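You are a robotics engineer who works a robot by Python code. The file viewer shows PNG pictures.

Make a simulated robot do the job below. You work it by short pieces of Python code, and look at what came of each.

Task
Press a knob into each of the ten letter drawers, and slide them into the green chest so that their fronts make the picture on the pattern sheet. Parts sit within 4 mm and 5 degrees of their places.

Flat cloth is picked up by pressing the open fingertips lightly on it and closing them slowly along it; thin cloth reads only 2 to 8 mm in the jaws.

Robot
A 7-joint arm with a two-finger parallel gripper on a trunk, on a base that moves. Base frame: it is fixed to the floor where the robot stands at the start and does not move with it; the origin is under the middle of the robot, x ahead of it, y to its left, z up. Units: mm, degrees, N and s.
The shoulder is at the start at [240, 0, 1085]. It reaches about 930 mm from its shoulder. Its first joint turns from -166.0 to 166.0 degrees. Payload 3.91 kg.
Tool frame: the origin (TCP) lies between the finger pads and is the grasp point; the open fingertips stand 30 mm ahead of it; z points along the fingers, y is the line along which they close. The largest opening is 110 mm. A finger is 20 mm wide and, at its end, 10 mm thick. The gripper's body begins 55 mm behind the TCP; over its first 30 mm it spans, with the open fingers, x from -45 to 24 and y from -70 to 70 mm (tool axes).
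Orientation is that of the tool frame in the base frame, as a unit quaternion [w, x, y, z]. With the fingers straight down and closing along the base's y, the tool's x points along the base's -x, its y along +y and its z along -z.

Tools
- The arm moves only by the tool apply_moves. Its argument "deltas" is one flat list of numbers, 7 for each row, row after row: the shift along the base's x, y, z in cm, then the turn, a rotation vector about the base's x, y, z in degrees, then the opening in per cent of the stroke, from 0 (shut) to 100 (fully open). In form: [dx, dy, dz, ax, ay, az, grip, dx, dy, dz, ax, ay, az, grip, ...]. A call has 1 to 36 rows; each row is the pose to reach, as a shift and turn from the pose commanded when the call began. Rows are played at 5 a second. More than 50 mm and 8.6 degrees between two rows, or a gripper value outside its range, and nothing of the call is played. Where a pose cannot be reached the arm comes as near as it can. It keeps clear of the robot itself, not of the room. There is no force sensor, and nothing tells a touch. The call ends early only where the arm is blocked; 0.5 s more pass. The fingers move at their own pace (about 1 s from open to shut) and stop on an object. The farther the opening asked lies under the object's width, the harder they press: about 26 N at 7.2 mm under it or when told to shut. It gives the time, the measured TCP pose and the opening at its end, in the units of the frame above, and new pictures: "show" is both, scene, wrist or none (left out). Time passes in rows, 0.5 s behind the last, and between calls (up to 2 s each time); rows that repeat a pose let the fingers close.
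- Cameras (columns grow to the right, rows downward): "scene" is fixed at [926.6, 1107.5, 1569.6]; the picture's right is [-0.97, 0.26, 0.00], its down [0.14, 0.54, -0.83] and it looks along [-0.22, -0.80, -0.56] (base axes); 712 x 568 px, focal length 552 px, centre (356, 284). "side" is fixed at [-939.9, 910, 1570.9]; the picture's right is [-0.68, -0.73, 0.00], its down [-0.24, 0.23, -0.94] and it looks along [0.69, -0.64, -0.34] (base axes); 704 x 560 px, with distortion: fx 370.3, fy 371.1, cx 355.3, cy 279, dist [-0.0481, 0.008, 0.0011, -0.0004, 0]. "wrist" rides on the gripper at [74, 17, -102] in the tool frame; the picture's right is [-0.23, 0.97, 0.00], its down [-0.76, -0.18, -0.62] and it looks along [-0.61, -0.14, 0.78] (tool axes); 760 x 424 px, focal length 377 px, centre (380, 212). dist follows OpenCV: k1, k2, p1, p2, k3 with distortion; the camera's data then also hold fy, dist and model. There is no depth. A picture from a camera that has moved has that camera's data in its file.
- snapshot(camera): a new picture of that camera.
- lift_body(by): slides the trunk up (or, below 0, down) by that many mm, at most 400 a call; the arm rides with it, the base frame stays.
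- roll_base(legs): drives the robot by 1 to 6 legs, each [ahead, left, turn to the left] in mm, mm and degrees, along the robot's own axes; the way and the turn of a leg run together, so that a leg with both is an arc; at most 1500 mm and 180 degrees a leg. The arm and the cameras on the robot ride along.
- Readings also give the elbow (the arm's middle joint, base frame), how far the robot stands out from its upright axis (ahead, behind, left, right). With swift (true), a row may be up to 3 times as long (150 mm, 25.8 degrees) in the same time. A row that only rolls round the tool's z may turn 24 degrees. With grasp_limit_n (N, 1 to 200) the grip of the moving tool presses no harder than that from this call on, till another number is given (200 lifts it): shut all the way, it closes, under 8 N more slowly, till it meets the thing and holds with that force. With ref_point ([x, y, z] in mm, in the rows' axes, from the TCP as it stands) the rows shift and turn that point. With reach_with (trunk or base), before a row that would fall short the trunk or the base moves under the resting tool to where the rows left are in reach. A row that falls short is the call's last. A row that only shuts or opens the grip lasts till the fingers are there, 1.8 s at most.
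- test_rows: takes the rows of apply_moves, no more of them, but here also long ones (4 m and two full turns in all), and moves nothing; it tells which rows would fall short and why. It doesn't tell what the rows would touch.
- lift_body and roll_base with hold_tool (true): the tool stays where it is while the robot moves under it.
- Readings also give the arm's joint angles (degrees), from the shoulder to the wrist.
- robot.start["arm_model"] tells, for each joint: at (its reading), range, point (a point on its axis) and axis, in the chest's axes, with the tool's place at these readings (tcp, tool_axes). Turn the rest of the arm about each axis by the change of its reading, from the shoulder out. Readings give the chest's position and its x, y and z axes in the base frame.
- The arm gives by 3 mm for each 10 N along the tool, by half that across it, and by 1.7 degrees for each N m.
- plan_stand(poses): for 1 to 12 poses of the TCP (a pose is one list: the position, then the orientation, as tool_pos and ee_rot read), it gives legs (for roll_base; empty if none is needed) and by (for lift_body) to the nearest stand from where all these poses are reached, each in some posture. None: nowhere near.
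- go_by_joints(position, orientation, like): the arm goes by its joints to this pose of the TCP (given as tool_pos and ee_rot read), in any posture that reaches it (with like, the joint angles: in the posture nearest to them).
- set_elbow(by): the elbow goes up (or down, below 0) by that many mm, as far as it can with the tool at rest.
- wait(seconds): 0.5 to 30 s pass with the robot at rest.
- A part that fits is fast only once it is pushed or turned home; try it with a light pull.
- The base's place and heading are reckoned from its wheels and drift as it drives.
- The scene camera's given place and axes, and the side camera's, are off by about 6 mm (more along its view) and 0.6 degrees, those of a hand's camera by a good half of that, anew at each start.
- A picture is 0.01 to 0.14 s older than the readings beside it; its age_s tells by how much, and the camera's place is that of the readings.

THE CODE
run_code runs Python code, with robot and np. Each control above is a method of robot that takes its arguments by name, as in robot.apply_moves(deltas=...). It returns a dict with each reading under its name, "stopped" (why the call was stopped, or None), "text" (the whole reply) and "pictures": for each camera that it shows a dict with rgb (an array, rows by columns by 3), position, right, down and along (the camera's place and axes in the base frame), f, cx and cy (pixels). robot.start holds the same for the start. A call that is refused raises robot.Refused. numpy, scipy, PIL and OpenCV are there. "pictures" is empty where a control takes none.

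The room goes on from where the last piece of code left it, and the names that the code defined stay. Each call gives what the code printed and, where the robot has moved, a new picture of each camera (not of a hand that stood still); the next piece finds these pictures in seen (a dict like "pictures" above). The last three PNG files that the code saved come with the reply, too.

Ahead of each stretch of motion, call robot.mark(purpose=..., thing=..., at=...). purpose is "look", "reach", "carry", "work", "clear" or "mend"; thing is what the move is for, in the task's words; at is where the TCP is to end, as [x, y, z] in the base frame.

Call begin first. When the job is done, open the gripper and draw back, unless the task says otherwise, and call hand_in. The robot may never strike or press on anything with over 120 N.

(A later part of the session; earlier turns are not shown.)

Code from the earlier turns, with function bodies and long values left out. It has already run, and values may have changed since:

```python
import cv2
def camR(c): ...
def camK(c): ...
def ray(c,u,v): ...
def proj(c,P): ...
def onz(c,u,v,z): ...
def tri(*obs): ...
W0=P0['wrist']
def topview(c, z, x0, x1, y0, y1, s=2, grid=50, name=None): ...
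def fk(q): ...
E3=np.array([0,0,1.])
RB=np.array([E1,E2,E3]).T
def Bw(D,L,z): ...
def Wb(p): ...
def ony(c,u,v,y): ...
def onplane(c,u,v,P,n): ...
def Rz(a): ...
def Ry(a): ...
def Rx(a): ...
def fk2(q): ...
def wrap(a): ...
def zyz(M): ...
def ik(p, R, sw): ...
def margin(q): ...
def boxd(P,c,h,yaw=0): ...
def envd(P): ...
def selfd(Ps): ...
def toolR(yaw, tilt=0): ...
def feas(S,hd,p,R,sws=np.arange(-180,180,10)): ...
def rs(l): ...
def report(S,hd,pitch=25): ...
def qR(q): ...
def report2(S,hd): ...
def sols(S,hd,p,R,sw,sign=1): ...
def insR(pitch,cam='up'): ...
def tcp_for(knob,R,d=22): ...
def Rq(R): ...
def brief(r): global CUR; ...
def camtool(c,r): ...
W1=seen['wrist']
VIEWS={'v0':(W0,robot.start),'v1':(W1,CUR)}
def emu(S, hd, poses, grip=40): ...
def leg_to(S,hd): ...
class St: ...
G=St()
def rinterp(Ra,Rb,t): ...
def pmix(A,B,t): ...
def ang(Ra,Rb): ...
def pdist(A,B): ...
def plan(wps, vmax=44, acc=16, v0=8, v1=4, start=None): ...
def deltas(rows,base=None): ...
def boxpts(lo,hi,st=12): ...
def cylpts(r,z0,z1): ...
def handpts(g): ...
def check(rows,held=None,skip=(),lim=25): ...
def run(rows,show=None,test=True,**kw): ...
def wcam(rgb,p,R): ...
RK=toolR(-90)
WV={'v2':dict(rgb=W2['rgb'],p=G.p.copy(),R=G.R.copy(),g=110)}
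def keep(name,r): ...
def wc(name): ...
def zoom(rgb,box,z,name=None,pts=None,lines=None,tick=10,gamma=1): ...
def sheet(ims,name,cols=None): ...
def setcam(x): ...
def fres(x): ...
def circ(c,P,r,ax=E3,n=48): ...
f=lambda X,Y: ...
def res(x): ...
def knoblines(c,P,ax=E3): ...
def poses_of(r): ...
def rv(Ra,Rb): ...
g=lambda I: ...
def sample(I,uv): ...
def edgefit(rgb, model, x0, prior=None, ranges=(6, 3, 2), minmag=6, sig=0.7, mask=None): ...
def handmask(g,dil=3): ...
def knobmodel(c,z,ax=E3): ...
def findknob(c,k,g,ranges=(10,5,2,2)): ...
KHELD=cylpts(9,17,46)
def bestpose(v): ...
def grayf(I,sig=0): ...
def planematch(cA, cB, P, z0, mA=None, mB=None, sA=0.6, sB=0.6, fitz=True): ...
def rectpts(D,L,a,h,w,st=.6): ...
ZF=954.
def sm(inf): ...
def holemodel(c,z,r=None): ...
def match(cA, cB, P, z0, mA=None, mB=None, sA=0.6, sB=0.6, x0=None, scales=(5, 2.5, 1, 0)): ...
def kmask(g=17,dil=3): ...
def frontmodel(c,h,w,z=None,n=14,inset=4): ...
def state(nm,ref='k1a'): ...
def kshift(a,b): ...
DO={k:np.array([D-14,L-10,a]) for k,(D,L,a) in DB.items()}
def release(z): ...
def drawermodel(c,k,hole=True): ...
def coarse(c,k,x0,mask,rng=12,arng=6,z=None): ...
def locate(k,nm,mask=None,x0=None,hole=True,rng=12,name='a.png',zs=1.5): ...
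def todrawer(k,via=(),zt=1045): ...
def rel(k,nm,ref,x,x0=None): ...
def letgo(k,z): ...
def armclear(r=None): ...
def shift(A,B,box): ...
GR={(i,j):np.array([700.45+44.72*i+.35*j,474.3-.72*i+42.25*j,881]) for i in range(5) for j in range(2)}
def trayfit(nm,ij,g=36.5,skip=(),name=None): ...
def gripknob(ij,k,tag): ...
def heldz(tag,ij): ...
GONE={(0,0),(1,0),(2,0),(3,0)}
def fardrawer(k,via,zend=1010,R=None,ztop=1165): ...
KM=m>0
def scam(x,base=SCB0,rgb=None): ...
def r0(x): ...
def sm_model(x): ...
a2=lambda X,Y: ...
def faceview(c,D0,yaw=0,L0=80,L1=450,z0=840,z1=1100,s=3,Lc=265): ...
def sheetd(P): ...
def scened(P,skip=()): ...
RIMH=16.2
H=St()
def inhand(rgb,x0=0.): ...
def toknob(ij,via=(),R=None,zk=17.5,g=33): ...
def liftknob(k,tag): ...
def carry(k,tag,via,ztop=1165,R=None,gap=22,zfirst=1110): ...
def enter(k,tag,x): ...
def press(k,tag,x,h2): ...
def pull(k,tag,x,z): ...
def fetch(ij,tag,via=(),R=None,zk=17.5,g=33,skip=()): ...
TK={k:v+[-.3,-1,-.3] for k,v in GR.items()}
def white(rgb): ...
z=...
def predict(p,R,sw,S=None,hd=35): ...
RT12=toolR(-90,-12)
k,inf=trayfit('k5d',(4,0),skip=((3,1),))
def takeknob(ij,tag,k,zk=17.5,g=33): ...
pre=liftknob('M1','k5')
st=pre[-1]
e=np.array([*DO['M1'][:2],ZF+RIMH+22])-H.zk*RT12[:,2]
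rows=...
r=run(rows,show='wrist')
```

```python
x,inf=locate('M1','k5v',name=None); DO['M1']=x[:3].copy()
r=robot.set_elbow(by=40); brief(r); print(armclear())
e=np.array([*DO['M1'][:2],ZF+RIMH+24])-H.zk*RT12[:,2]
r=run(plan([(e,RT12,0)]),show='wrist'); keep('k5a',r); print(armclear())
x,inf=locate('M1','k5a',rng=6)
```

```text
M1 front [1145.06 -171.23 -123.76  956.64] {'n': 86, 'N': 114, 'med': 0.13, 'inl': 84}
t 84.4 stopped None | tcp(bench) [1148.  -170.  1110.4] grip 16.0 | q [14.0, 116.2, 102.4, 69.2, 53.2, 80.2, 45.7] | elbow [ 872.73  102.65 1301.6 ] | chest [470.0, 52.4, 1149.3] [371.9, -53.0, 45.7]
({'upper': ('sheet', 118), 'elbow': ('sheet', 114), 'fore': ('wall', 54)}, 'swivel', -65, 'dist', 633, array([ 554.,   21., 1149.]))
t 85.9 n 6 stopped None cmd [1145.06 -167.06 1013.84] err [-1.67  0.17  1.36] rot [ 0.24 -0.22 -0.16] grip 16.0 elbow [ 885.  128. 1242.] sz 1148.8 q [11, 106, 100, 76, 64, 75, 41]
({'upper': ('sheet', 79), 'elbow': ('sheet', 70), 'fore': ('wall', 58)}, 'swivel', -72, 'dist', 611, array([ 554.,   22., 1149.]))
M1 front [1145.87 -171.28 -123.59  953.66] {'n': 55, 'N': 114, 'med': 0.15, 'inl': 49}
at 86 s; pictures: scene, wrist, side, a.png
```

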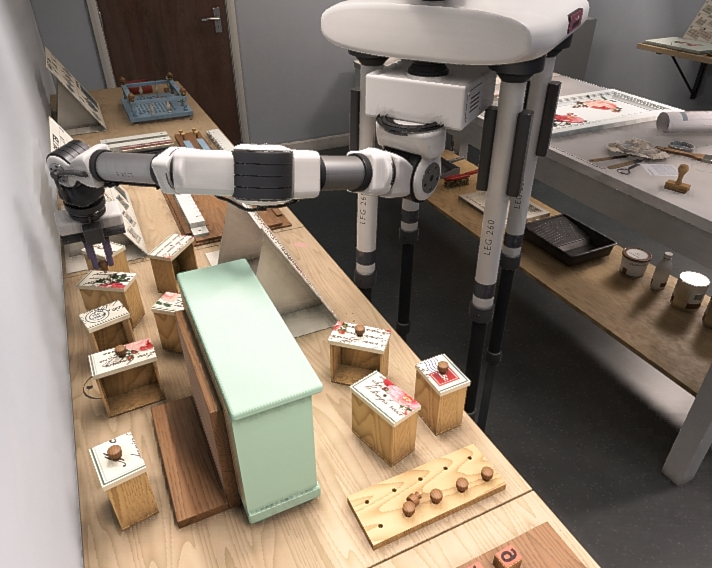

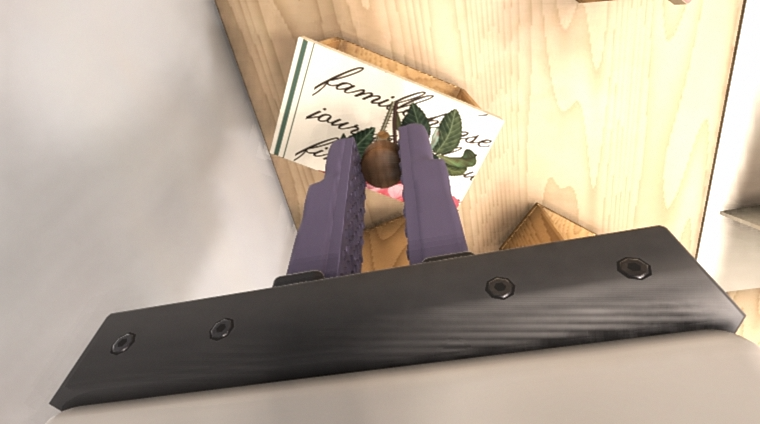

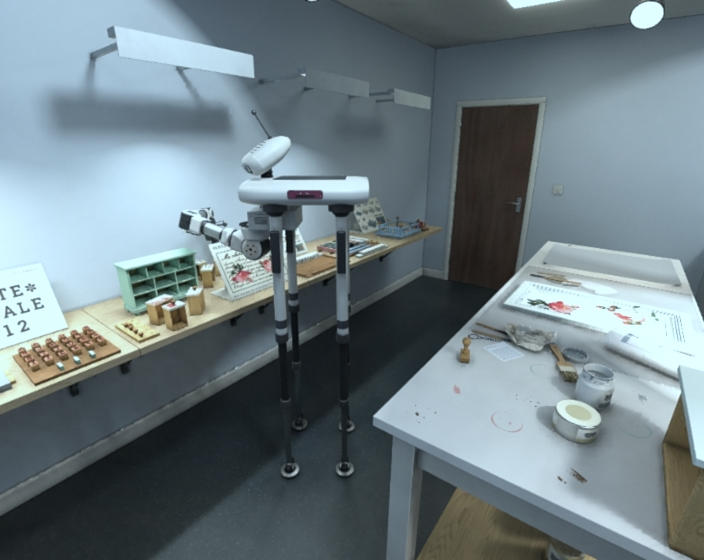

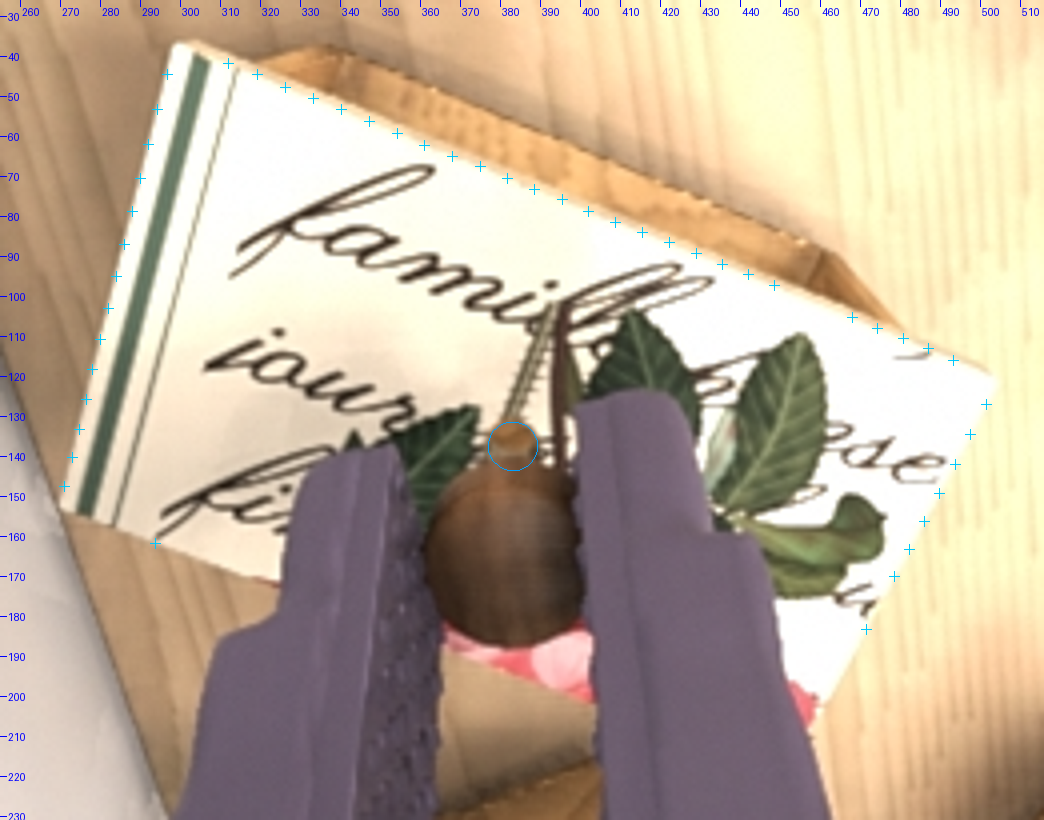

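```python
h2,gap=enter('M1','k5',x)
if gap<3.3: z,gap=press('M1','k5',x,h2)
print(armclear())
def benchcam(c): return dict(c,position=Wb(c['position']),right=Wb(c['right']),down=Wb(c['down']),along=Wb(c['along']))
c0=wcam(W0['rgb'],Wb(robot.start['tool_pos']),RB.T@qR(robot.start['ee_rot'])); r1=VIEWS['v1'][1]; c1=wcam(W1['rgb'],Wb(r1['tool_pos']),RB.T@qR(r1['ee_rot']))
sift=cv2.SIFT_create(contrastThreshold=.02); m0=(handmask(110)*255).astype(np.uint8)
ka,da=sift.detectAndCompute(cv2.cvtColor(c0['rgb'],cv2.COLOR_RGB2GRAY),m0); kb,db=sift.detectAndCompute(cv2.cvtColor(c1['rgb'],cv2.COLOR_RGB2GRAY),m0)
Ps=[]
for m1,m2 in cv2.BFMatcher().knnMatch(da,db,k=2):
    if m1.distance<.8*m2.distance:
        P,e=tri((c0,*(np.array(ka[m1.queryIdx].pt)+.5)),(c1,*(np.array(kb[m1.trainIdx].pt)+.5)))
        if e[0]<3 and 720<P[0]<900 and P[1]<70 and P[2]>855: Ps.append(P)
Ps=np.array(Ps); print(len(Ps)); 
for _ in range(3):
    C=Ps.mean(0); n=np.linalg.svd(Ps-C)[2][2]; dd=np.abs((Ps-C)@n); Ps=Ps[dd<max(1.5,2*np.median(dd))]
print(C,n,np.degrees(np.arcsin(abs(n[2]))))
print('BL',onplane(c1,255,80.5,C,n),'BR',onplane(c0,260,211,C,n))
zoom(W1['rgb'],(0,230,200,400),6,'a.png',gamma=4)
SHP=(C,n)
```

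```text
in hand -0.6893477632187409
t 86.8 n 3 stopped None cmd [1145.87 -167.8  1000.5 ] err [-1.17 -0.77  0.9 ] rot [ 0.23 -0.21 -0.07] grip 16.0 elbow [ 887.  128. 1235.] sz 1148.7 q [12, 105, 101, 76, 65, 74, 41]
 over hole: off [-0.18  0.97] gap 10.262661236248096 match [-0.18  0.97  0.74 -0.03] 0.21
t 88.1 n 4 stopped None cmd [1145.69 -166.82  992.24] err [-1.63 -0.3   0.86] rot [ 0.24 -0.22 -0.16] grip 16.0 elbow [ 890.  134. 1229.] sz 1148.8 q [11, 104, 102, 77, 66, 73, 41]
 entered: off [-0.42  0.36] gap 1.4933830251201705 match [-0.6   1.34  1.24 -0.61] 0.3 knob -0.6950405714625786
t 88.8 n 3 stopped None cmd [1145.69 -166.82  985.24] err [-1.6  -0.71  7.86] rot [ 0.15 -0.29 -0.15] grip 16.0 elbow [ 890.  129. 1228.] sz 1149.2 q [11, 104, 102, 76, 66, 73, 42]
 pressed: gap 1.5901110514732189 overtravel 7.090111051473173 match [-0.62  1.63 -5.85 -0.59] 0.3 knob -0.912275383213191
({'upper': ('sheet', 69), 'elbow': ('sheet', 60), 'fore': ('wall', 58)}, 'swivel', -73, 'dist', 610, array([ 553.,   22., 1149.]))
77
[775.78 -42.62 944.72] [ 0.86 -0.01 -0.5 ] 30.171829129039054
BL [724.9   59.1  855.32] BR [ 721.15 -357.66  856.56]
at 89 s; pictures: scene, wrist, side, b.png, a.png
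```

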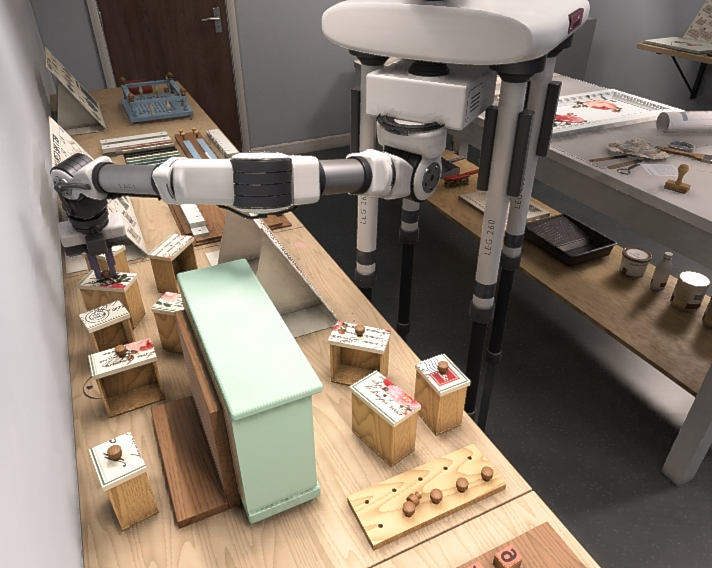

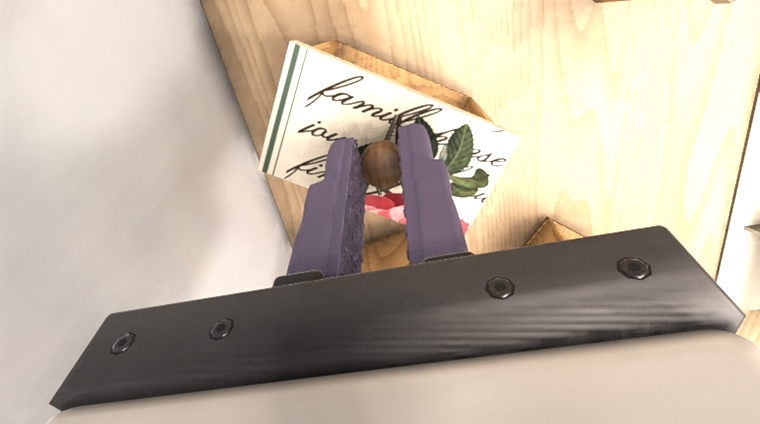

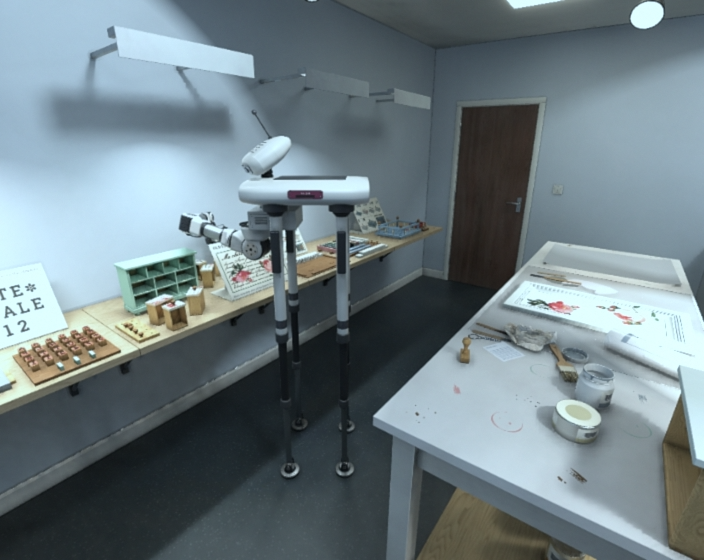

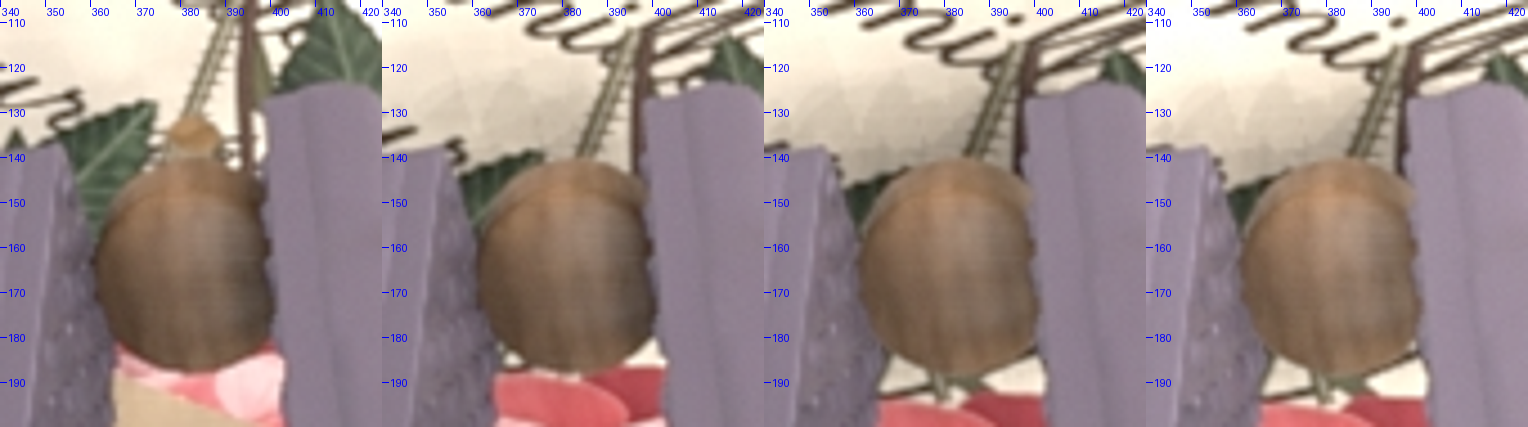

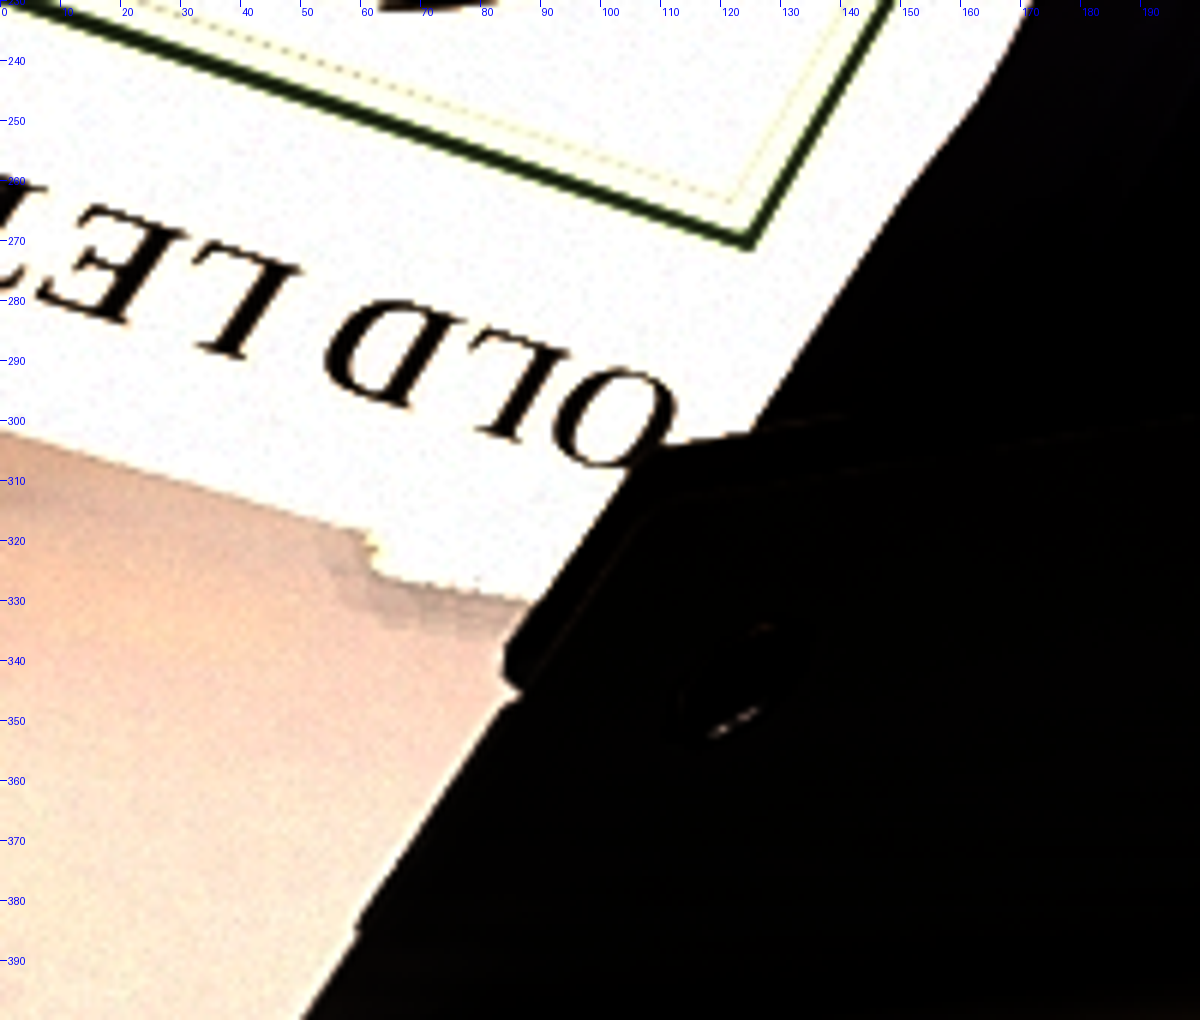

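```python
print('sheet top',onplane(c1,5,303.5,*SHP),onplane(c1,55,317.5,*SHP))
pull('M1','k5',x,z)
```

```text
sheet top [ 875.68  -24.48 1116.22] [ 876.04   10.66 1116.19]
t 89.7 n 3 stopped None cmd [1145.69 -166.82  995.83] err [-1.04  0.1  -1.73] rot [ 0.23 -0.21 -0.07] grip 16.0 elbow [ 887.  128. 1232.] sz 1149.0 q [11, 104, 102, 76, 66, 73, 42]
 pulled: gap 1.6401307270690957 [-0.6   1.71  4.69 -0.61] 0.31
at 90 s; pictures: scene, wrist, side
```

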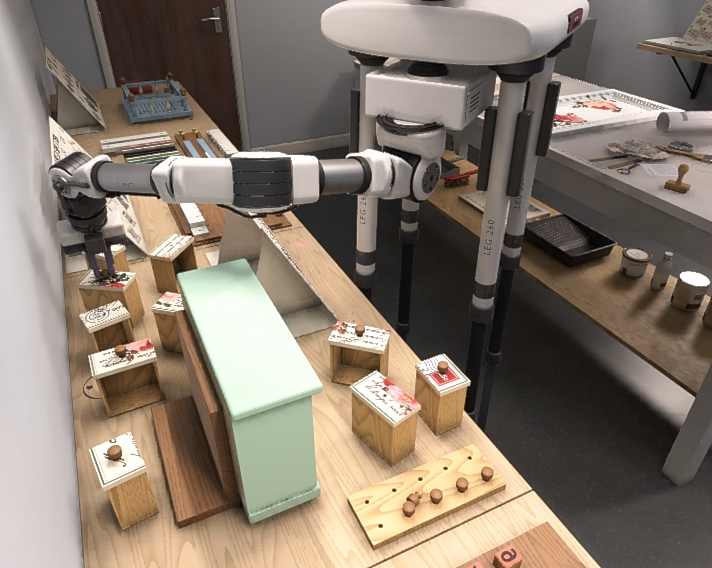

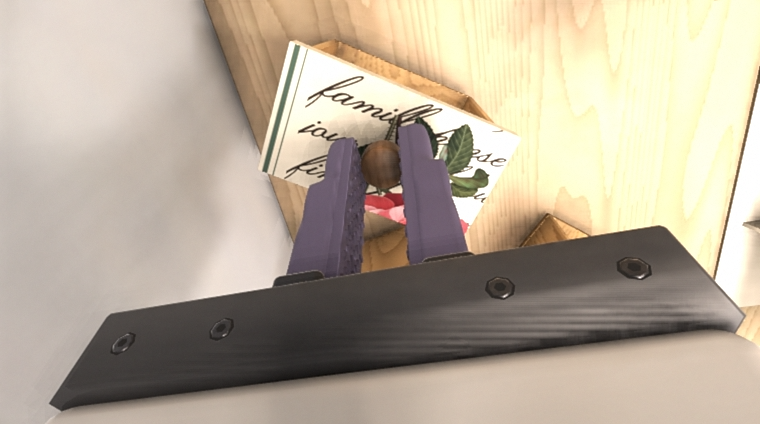

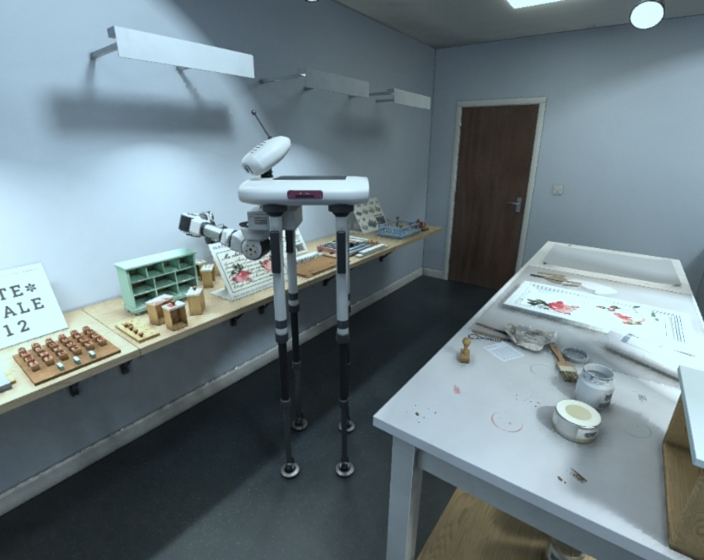

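```python
letgo('M1',z-.5)
fetch((1,1),'k6',via=[(960,240,1180)],skip=())
pre=liftknob('T2','k6'); st=pre[-1]; e=np.array([*DO['T2'][:2],ZF+RIMH+22])-H.zk*RK[:,2]
rows=pre+plan([((st[0][0],st[0][1],1100),RK,0,110),((900,300,1185),RK,0,120),((1085,-80,1175),RK,0,150),((e[0],e[1],1140),RK,0,50),((e[0],e[1],1095),RK,0)],v0=16,acc=13,start=st); print(len(rows),check(rows,KHELD,skip=('tray','table')))
print(min(min(v for _,v in predict(p,R,-82)[0]) for p,R,g in rows[10:]))
r=run(rows,show='wrist'); keep('k6v',r); print(armclear())
```

```text
t 90.7 n 2 stopped None cmd [1145.69 -166.82  991.83] err [-0.73  0.14  0.37] rot [ 0.24 -0.22 -0.16] grip 36.4 elbow [ 892.  129. 1233.] sz 1149.0 q [11, 104, 102, 76, 66, 73, 42]
clear {'M1': (25, 0), 'tray': (3, 26)}
t 96.8 n 29 stopped None cmd [745.22 514.83 898.2 ] err [-1.12  2.   -2.4 ] rot [ 0.04 -0.41 -0.24] grip 36.4 elbow [ 419.  355. 1126.] sz 1149.5 q [-83, 87, 94, 97, 94, 86, 111]
tray [ 0.12 -1.    0.36] {'n': 291, 'N': 404, 'med': 0.46, 'inl': 193} knob [745.91 514.67 881.36] off [ 0.69 -0.16] {'n': 56, 'N': 56, 'med': 0.28, 'inl': 44}
t 97.8 n 2 stopped None cmd [745.91 514.67 898.86] err [-2.51  1.17 -0.26] rot [ 0.04 -0.41 -0.24] grip 16.4 elbow [ 419.  359. 1129.] sz 1149.5 q [-83, 87, 94, 97, 94, 86, 111]
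in hand z 17.541138311501527 x 0.31745941858973675 {'n': 290, 'N': 348, 'med': 0.48, 'inl': 189}
34 {}
48
t 105.1 n 34 stopped None cmd [1142.34 -314.44 1095.  ] err [ 0.94 -0.1   1.4 ] rot [ 0.04 -0.41 -0.24] grip 16.4 elbow [ 894.  -57. 1246.] sz 1149.0 q [42, 106, 95, 44, 75, 97, 38]
({'upper': ('sheet', 67), 'elbow': ('sheet', 55), 'fore': ('wall', 57)}, 'swivel', -78, 'dist', 695, array([ 553.,   21., 1149.]))
at 105 s; pictures: scene, wrist, side
```

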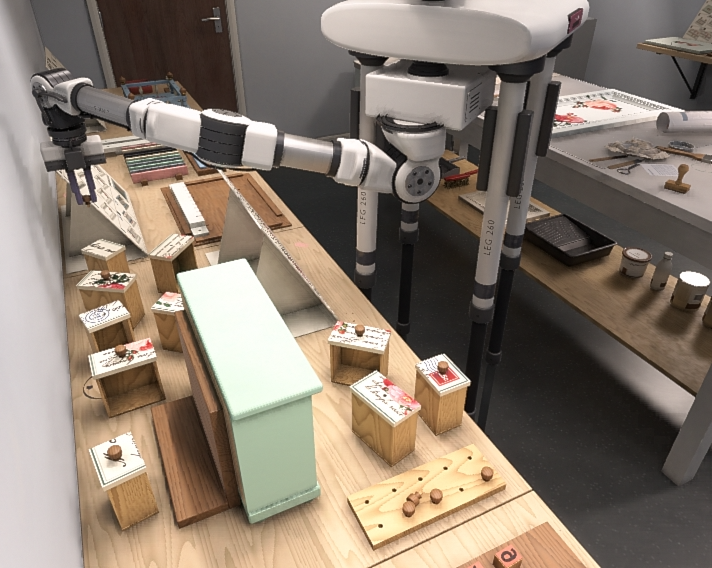

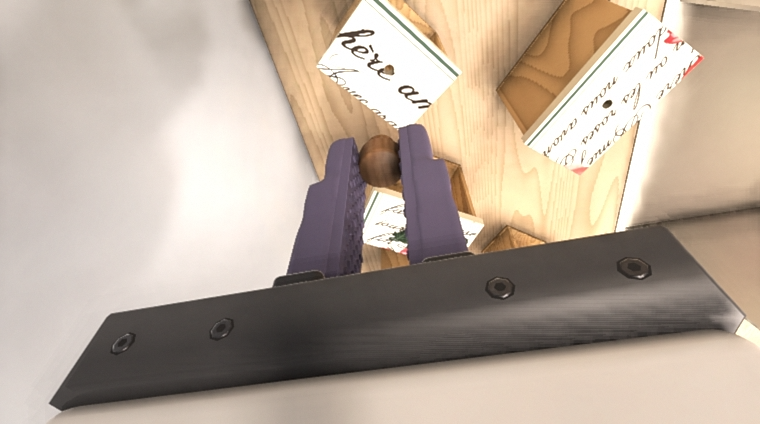

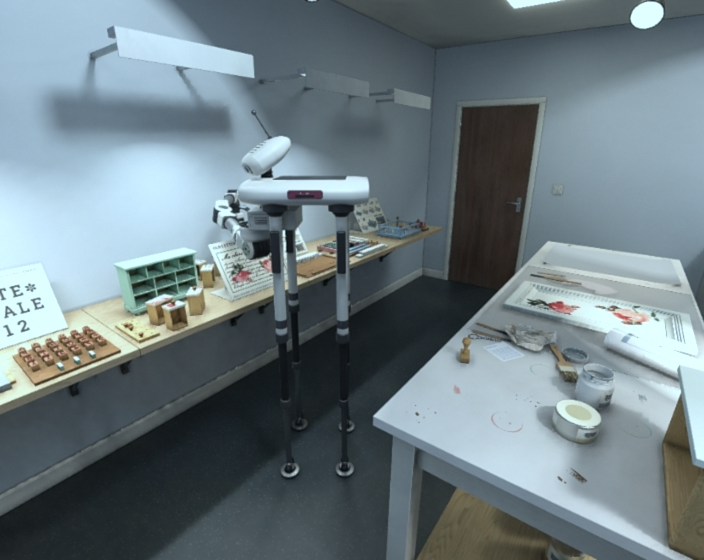

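```python
x,inf=locate('B2','k6v',name='b.png'); DO['B2']=x[:3].copy()
x,inf=locate('T2','k6v',name=None); DO['T2']=x[:3].copy()
r=robot.set_elbow(by=40); brief(r); print(armclear())
e=np.array([*DO['T2'][:2],ZF+RIMH+24])-H.zk*RK[:,2]
r=run(plan([(e,RK,0)]),show='wrist'); keep('k6a',r); print(armclear())
x,inf=locate('T2','k6a',rng=6)
```

```text
B2 front [1001.92 -259.1   137.81  955.63] {'n': 70, 'N': 114, 'med': 0.14, 'inl': 60}
T2 front [1137.14 -311.5  -142.57  954.82] {'n': 91, 'N': 114, 'med': 0.19, 'inl': 82}
t 106.1 stopped None | tcp(bench) [1142.89 -314.97 1096.4 ] grip 16.4 | q [45.4, 115.4, 121.3, 44.3, 50.9, 88.6, 43.1] | elbow [ 873.59  -71.64 1281.4 ] | chest [470.5, 51.8, 1146.1] [371.9, -53.0, 45.8]
({'upper': ('sheet', 100), 'elbow': ('sheet', 87), 'fore': ('wall', 57)}, 'swivel', -53, 'dist', 694, array([ 554.,   21., 1146.]))
t 107.6 n 6 stopped None cmd [1137.14 -311.5  1011.74] err [-0.59 -0.44 -0.74] rot [ 0.04 -0.41 -0.24] grip 16.4 elbow [ 893.  -48. 1254.] sz 1148.2 q [41, 110, 119, 54, 57, 80, 38]
({'upper': ('sheet', 74), 'elbow': ('sheet', 62), 'fore': ('wall', 63)}, 'swivel', -56, 'dist', 674, array([ 553.,   20., 1148.]))
T2 front [1139.12 -309.82 -142.52  953.36] {'n': 71, 'N': 114, 'med': 0.14, 'inl': 62}
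at 108 s; pictures: scene, wrist, side, b.png, a.png
```

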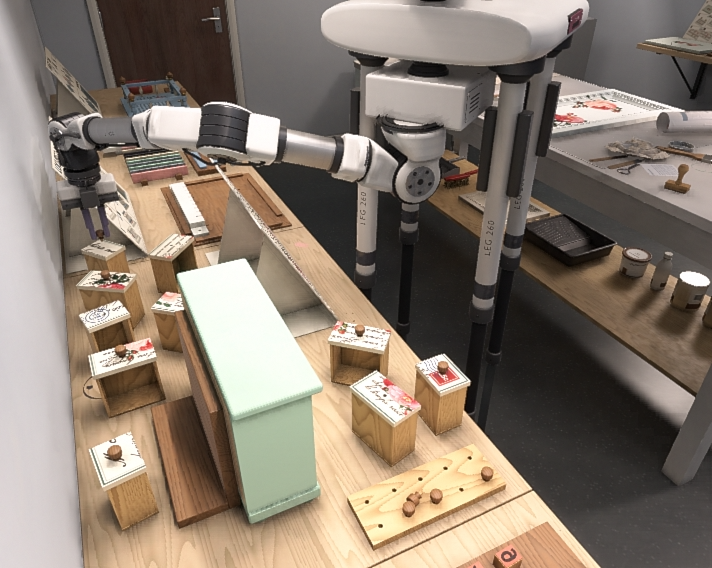

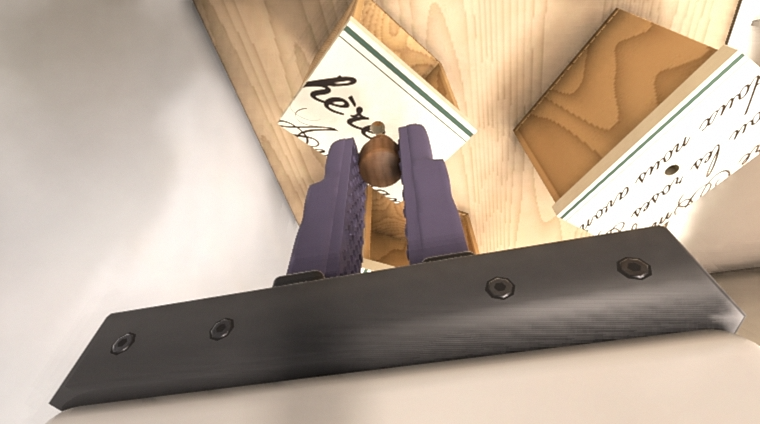

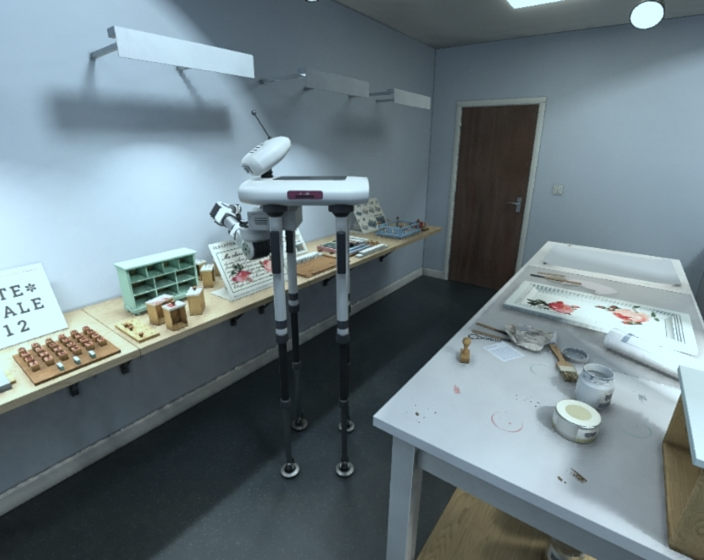

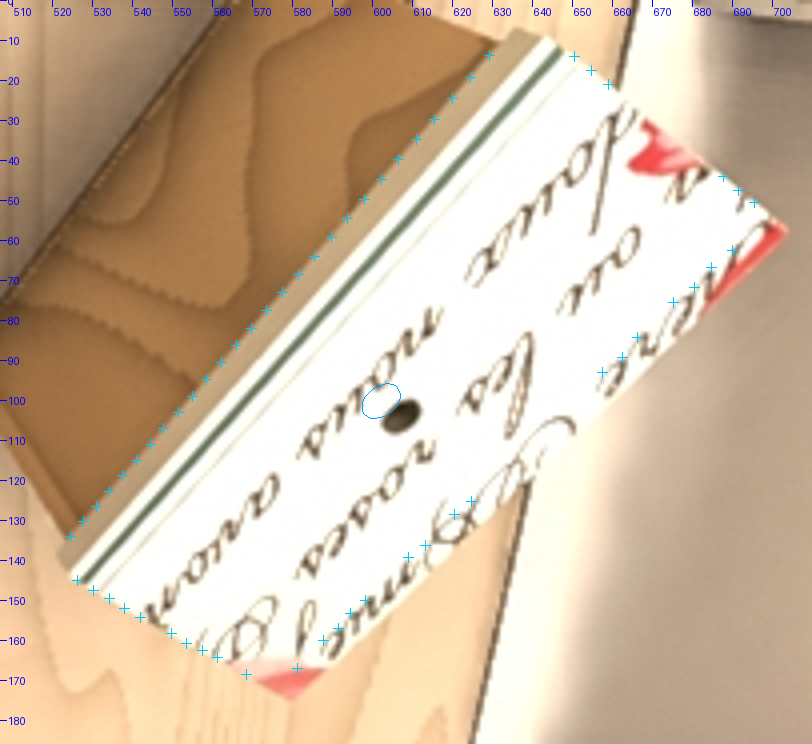

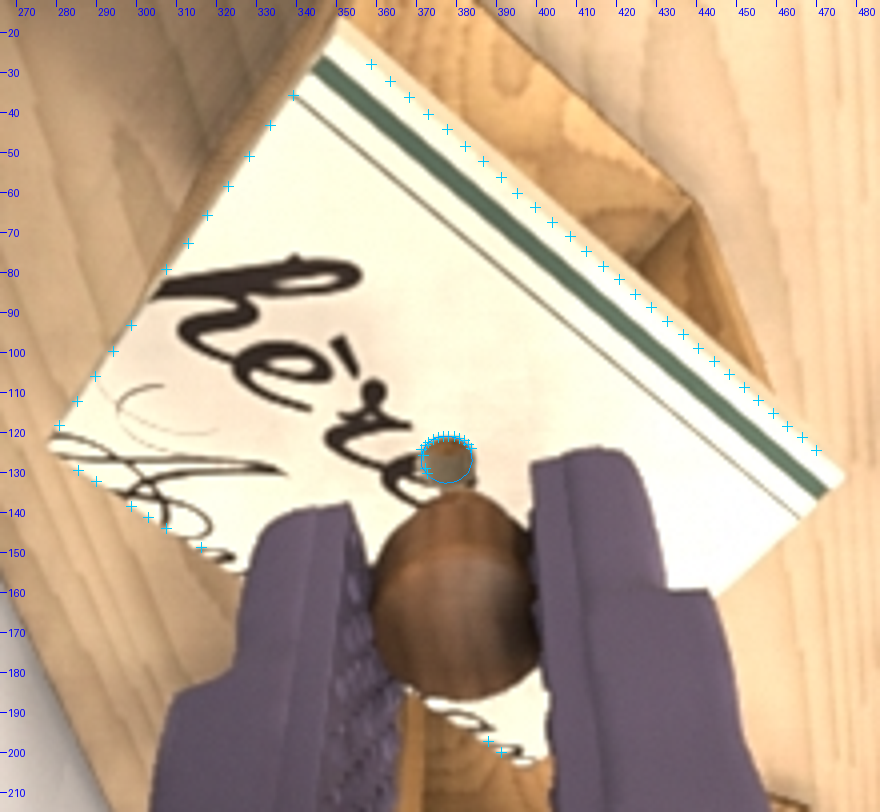

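```python
hB=onz(wc('k6v'),607.5,104,955); xb,inf=locate('B2','k6v',x0=np.array([hB[0],hB[1],137.8,955]),name=None); DO['B2']=xb[:3].copy()
h2,gap=enter('T2','k6',x)
if gap<3.3: z,gap=press('T2','k6',x,h2)
print(armclear())
```

```text
B2 front [ 999.   -256.3   137.8   957.26] {'n': 91, 'N': 114, 'med': 0.11, 'inl': 88}
 in hand 0.4179675475457167
t 108.5 n 3 stopped None cmd [1139.12 -309.4   998.1 ] err [-1.69 -0.57 -0.6 ] rot [ 0.04 -0.41 -0.24] grip 16.4 elbow [ 897.  -47. 1250.] sz 1148.2 q [41, 109, 119, 55, 57, 79, 38]
 over hole: off [ 0.29 -1.59] gap 11.12919828783986 match [ 0.29 -1.59 -0.13  0.02] 0.27
t 109.7 n 4 stopped None cmd [1139.41 -310.99  988.97] err [-1.1   0.85 -0.67] rot [ 0.04 -0.41 -0.24] grip 16.4 elbow [ 895.  -46. 1243.] sz 1148.2 q [41, 108, 119, 54, 58, 78, 38]
 entered: off [-0.21  0.07] gap 1.5381961443203416 match [ 0.08 -1.52  0.33 -0.08] 0.3 knob 0.3197271295698405
t 110.4 n 3 stopped None cmd [1139.41 -310.99  981.93] err [-1.14  0.66  6.17] rot [ 0.04 -0.41 -0.24] grip 16.4 elbow [ 896.  -47. 1245.] sz 1148.3 q [41, 108, 119, 54, 58, 79, 38]
 pressed: gap 1.3009397868540198 overtravel 6.800939786853974 match [ 0.27 -1.51 -6.47 -0.13] 0.26 knob 0.324595662555144
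({'upper': ('sheet', 66), 'elbow': ('sheet', 54), 'fore': ('wall', 62)}, 'swivel', -56, 'dist', 673, array([ 553.,   21., 1148.]))
at 110 s; pictures: scene, wrist, side, b.png
```

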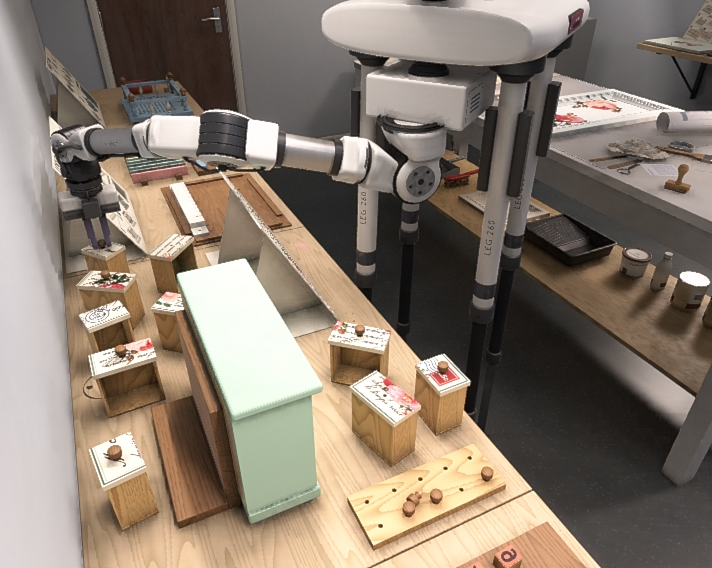

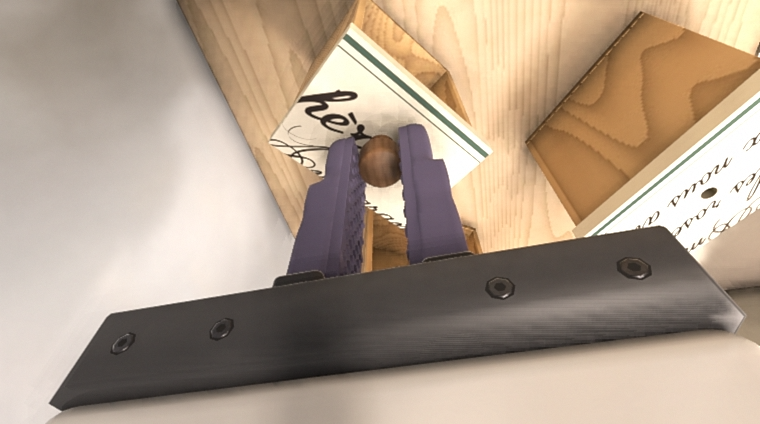

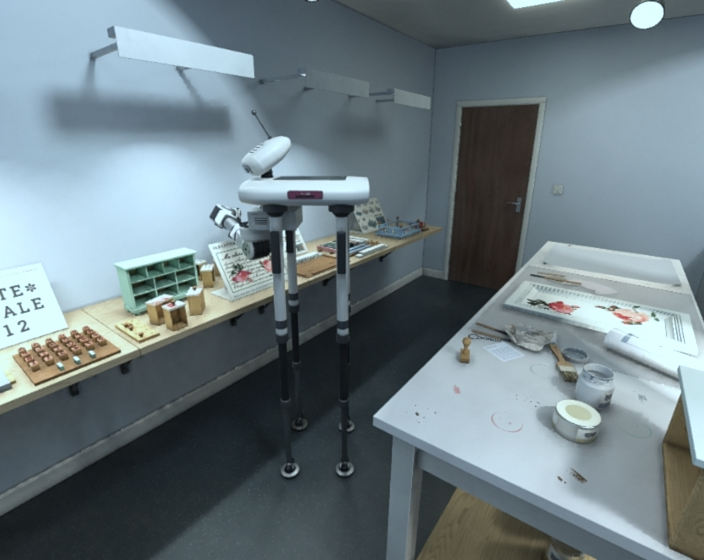

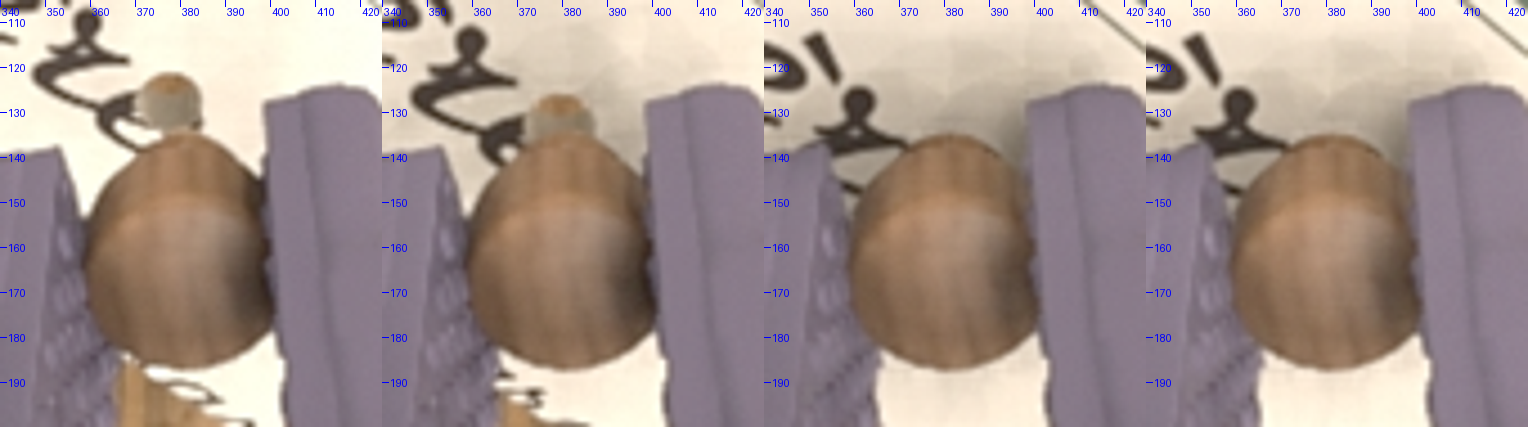

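```python
letgo('T2',z)
ij=(0,1); robot.mark(purpose='reach',thing='next knob',at=Bw(*TK[ij][:2],899).tolist())
k=TK[ij]+[0,0,18.5]
rows=plan([((G.p[0],G.p[1],1120),RK,33,70),((1075,-80,1175),RK,33,150),((880,300,1175),RK,33,120),((k[0],k[1],1080),RK,33,100),(k,RK,33)]); print(len(rows),check(rows[2:],skip=('table',)))
r=run(rows,show='wrist'); keep('k7d',r)
k,inf=trayfit('k7d',ij); assert inf['inl']>25
takeknob(ij,'k7',k)
pre=liftknob('B2','k7'); st=pre[-1]; e=np.array([*DO['B2'][:2],ZF+RIMH+24])-H.zk*RK[:,2]
rows=pre+plan([((st[0][0],st[0][1],1100),RK,0,110),((880,280,1185),RK,0,120),((985,40,1195),RK,0,120),((e[0],e[1],1165),RK,0,90),((e[0],e[1],e[2]+25),RK,0)],v0=16,acc=13,start=st); print(len(rows),check(rows,KHELD,skip=('tray','table')))
print(min(min(v for _,v in predict(p,R,-82)[0]) for p,R,g in rows[10:]),predict(e-[0,0,28],RK,-78))
r=run(rows,show='wrist'); keep('k7a',r); print(armclear()); assert r['grip_width']>15
x,inf=locate('B2','k7a',x0=np.r_[DO['B2'],ZF]+[1,0,0,0])
```

```text
t 111.3 n 2 stopped None cmd [1139.41 -310.99  988.73] err [-1.8   0.38  0.37] rot [ 0.04 -0.41 -0.24] grip 36.2 elbow [ 895.  -47. 1245.] sz 1148.4 q [41, 108, 119, 54, 58, 79, 38]
32 {'T2': (23, 0), 'tray': (4, 29)}
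t 118.1 n 32 stopped None cmd [700.5  515.55 899.2 ] err [-0.27  0.21 -1.  ] rot [ 0.04 -0.41 -0.24] grip 36.2 elbow [ 385.  338. 1133.] sz 1149.7 q [-89, 88, 94, 100, 93, 86, 114]
tray [-0.86  0.95 -1.02] {'n': 291, 'N': 378, 'med': 0.48, 'inl': 214} knob [699.85 517.53 879.98] off [-0.65  1.98] {'n': 56, 'N': 56, 'med': 0.33, 'inl': 49}
t 118.8 n 2 stopped None cmd [699.85 517.53 897.48] err [-1.02 -0.59  1.82] rot [ 0.04 -0.41 -0.24] grip 16.6 elbow [ 383.  339. 1128.] sz 1149.7 q [-89, 87, 95, 100, 93, 86, 114]
in hand z 17.838724581172073 x -0.5661076813384989 {'n': 252, 'N': 322, 'med': 0.47, 'inl': 181}
33 {}
46 ([('sheet', 48), ('sheet', 39), ('sheet', 57)], [903.0, 91.0, 1221.0], [18, 102, 95, 98, 79, 84, 10])
t 125.8 n 33 stopped None cmd [ 999.   -256.3  1037.04] err [-1.14  1.61  0.26] rot [ 0.04 -0.41 -0.24] grip 16.4 elbow [ 893.   95. 1245.] sz 1147.1 q [17, 106, 90, 97, 75, 88, 11]
({'upper': ('sheet', 70), 'elbow': ('sheet', 60), 'fore': ('sheet', 80)}, 'swivel', -78, 'dist', 529, array([ 554.,   20., 1147.]))
B2 front [ 998.85 -256.71  138.02  955.16] {'n': 71, 'N': 114, 'med': 0.15, 'inl': 63}
at 126 s; pictures: scene, wrist, side, a.png
```

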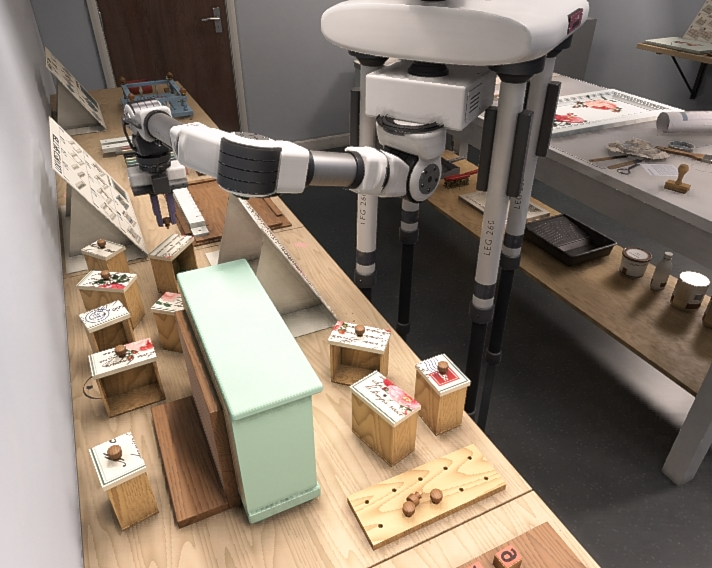

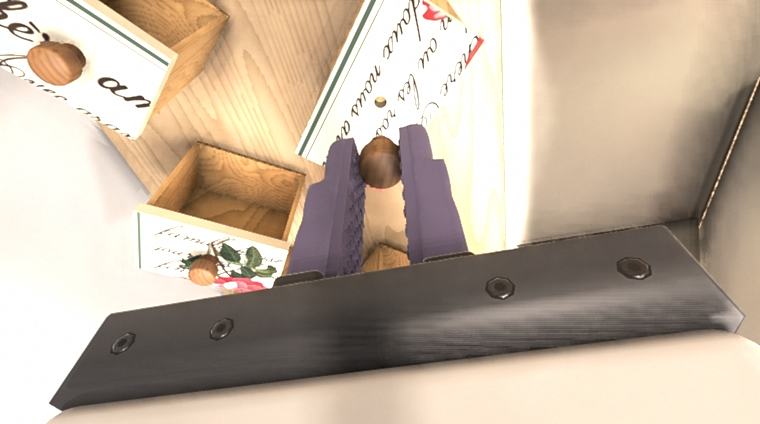

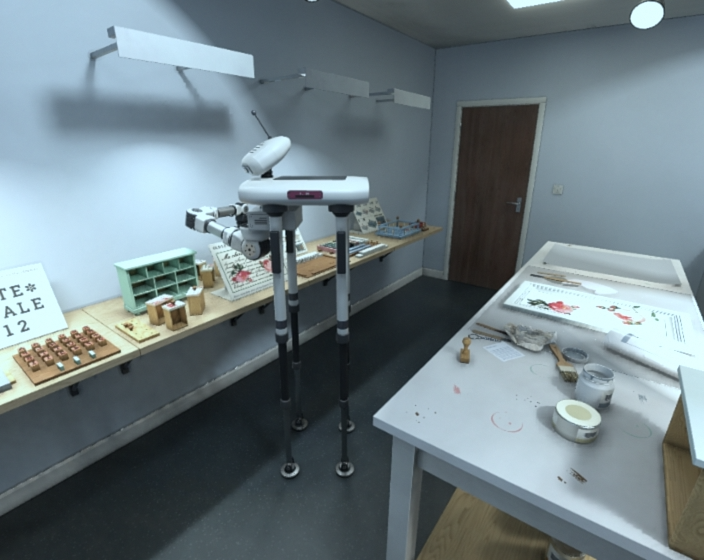

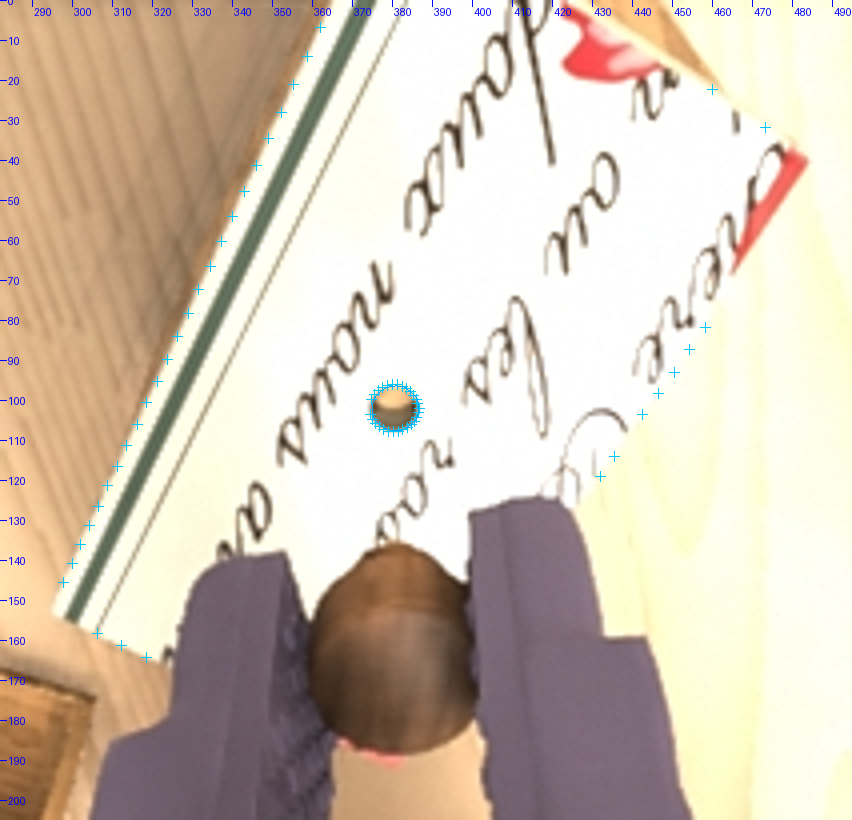

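```python
h2,gap=enter('B2','k7',x)
if gap<3.3: z,gap=press('B2','k7',x,h2)
print(armclear())
# profile of a knob: (distance below the rim, radius)
PROF=[(-1.3,0.01),(-.8,5),(0,8.7),(8.7,8.7),(10.5,4.2),(16.5,5.8),(16.5,2.9),(23.5,2.9),(24.3,2.1)]
def knobwire(c,P,ax): return [circ(c,np.array(P)-d*np.array(ax),r,ax) for d,r in PROF[1:]]
def axof(yaw,el): return Rz(yaw)@Ry(-el)@[1,0,0.]
c5=wc('k5d'); c5=dict(c5,position=c5['position']-[1.13,-2.57,3.16]); c3=wc('k3l')
print(onz(c5,519,211,873.2),onz(c5,575,189,873.2),onz(c5,575,189,869),onz(c5,558,195,872))
sheet([zoom(c5['rgb'],(495,165,600,245),8),zoom(WV['k6d']['rgb'],(100,100,330,200),3.6),zoom(WV['k7d']['rgb'],(0,100,230,200),3.6),zoom(seen['scene']['rgb'],(395,482,450,522),15)],'a.png',2)
```

```text
in hand -0.5991626631403795
t 127.1 n 5 stopped None cmd [ 998.85 -257.31 1000.2 ] err [-1.07  1.1   0.6 ] rot [ 0.04 -0.41 -0.24] grip 16.4 elbow [ 900.   93. 1232.] sz 1147.1 q [18, 103, 93, 98, 78, 85, 10]
 over hole: off [1.23 0.54] gap 11.372431973431322 match [ 1.23  0.54 -0.37 -0.02] 0.46
t 128.1 n 4 stopped None cmd [1000.08 -256.77  990.82] err [-0.77 -1.05  5.28] rot [-0.05 -0.48 -0.24] grip 16.4 elbow [ 900.   92. 1226.] sz 1148.3 q [18, 103, 94, 98, 78, 84, 10]
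 entered: off [-0.54  1.77] gap 6.5728900784092055 match [ 0.69  2.31 -4.95 -0.01] 0.46 knob -0.5454600686693614
({'upper': ('sheet', 54), 'elbow': ('sheet', 43), 'fore': ('sheet', 62)}, 'swivel', -78, 'dist', 527, array([ 554.,   22., 1148.]))
[827.03 504.52 873.2 ] [804.96 499.07 873.2 ] [803.29 501.26 869.  ] [811.07 501.02 872.  ]
at 128 s; pictures: scene, wrist, side, a.png
```

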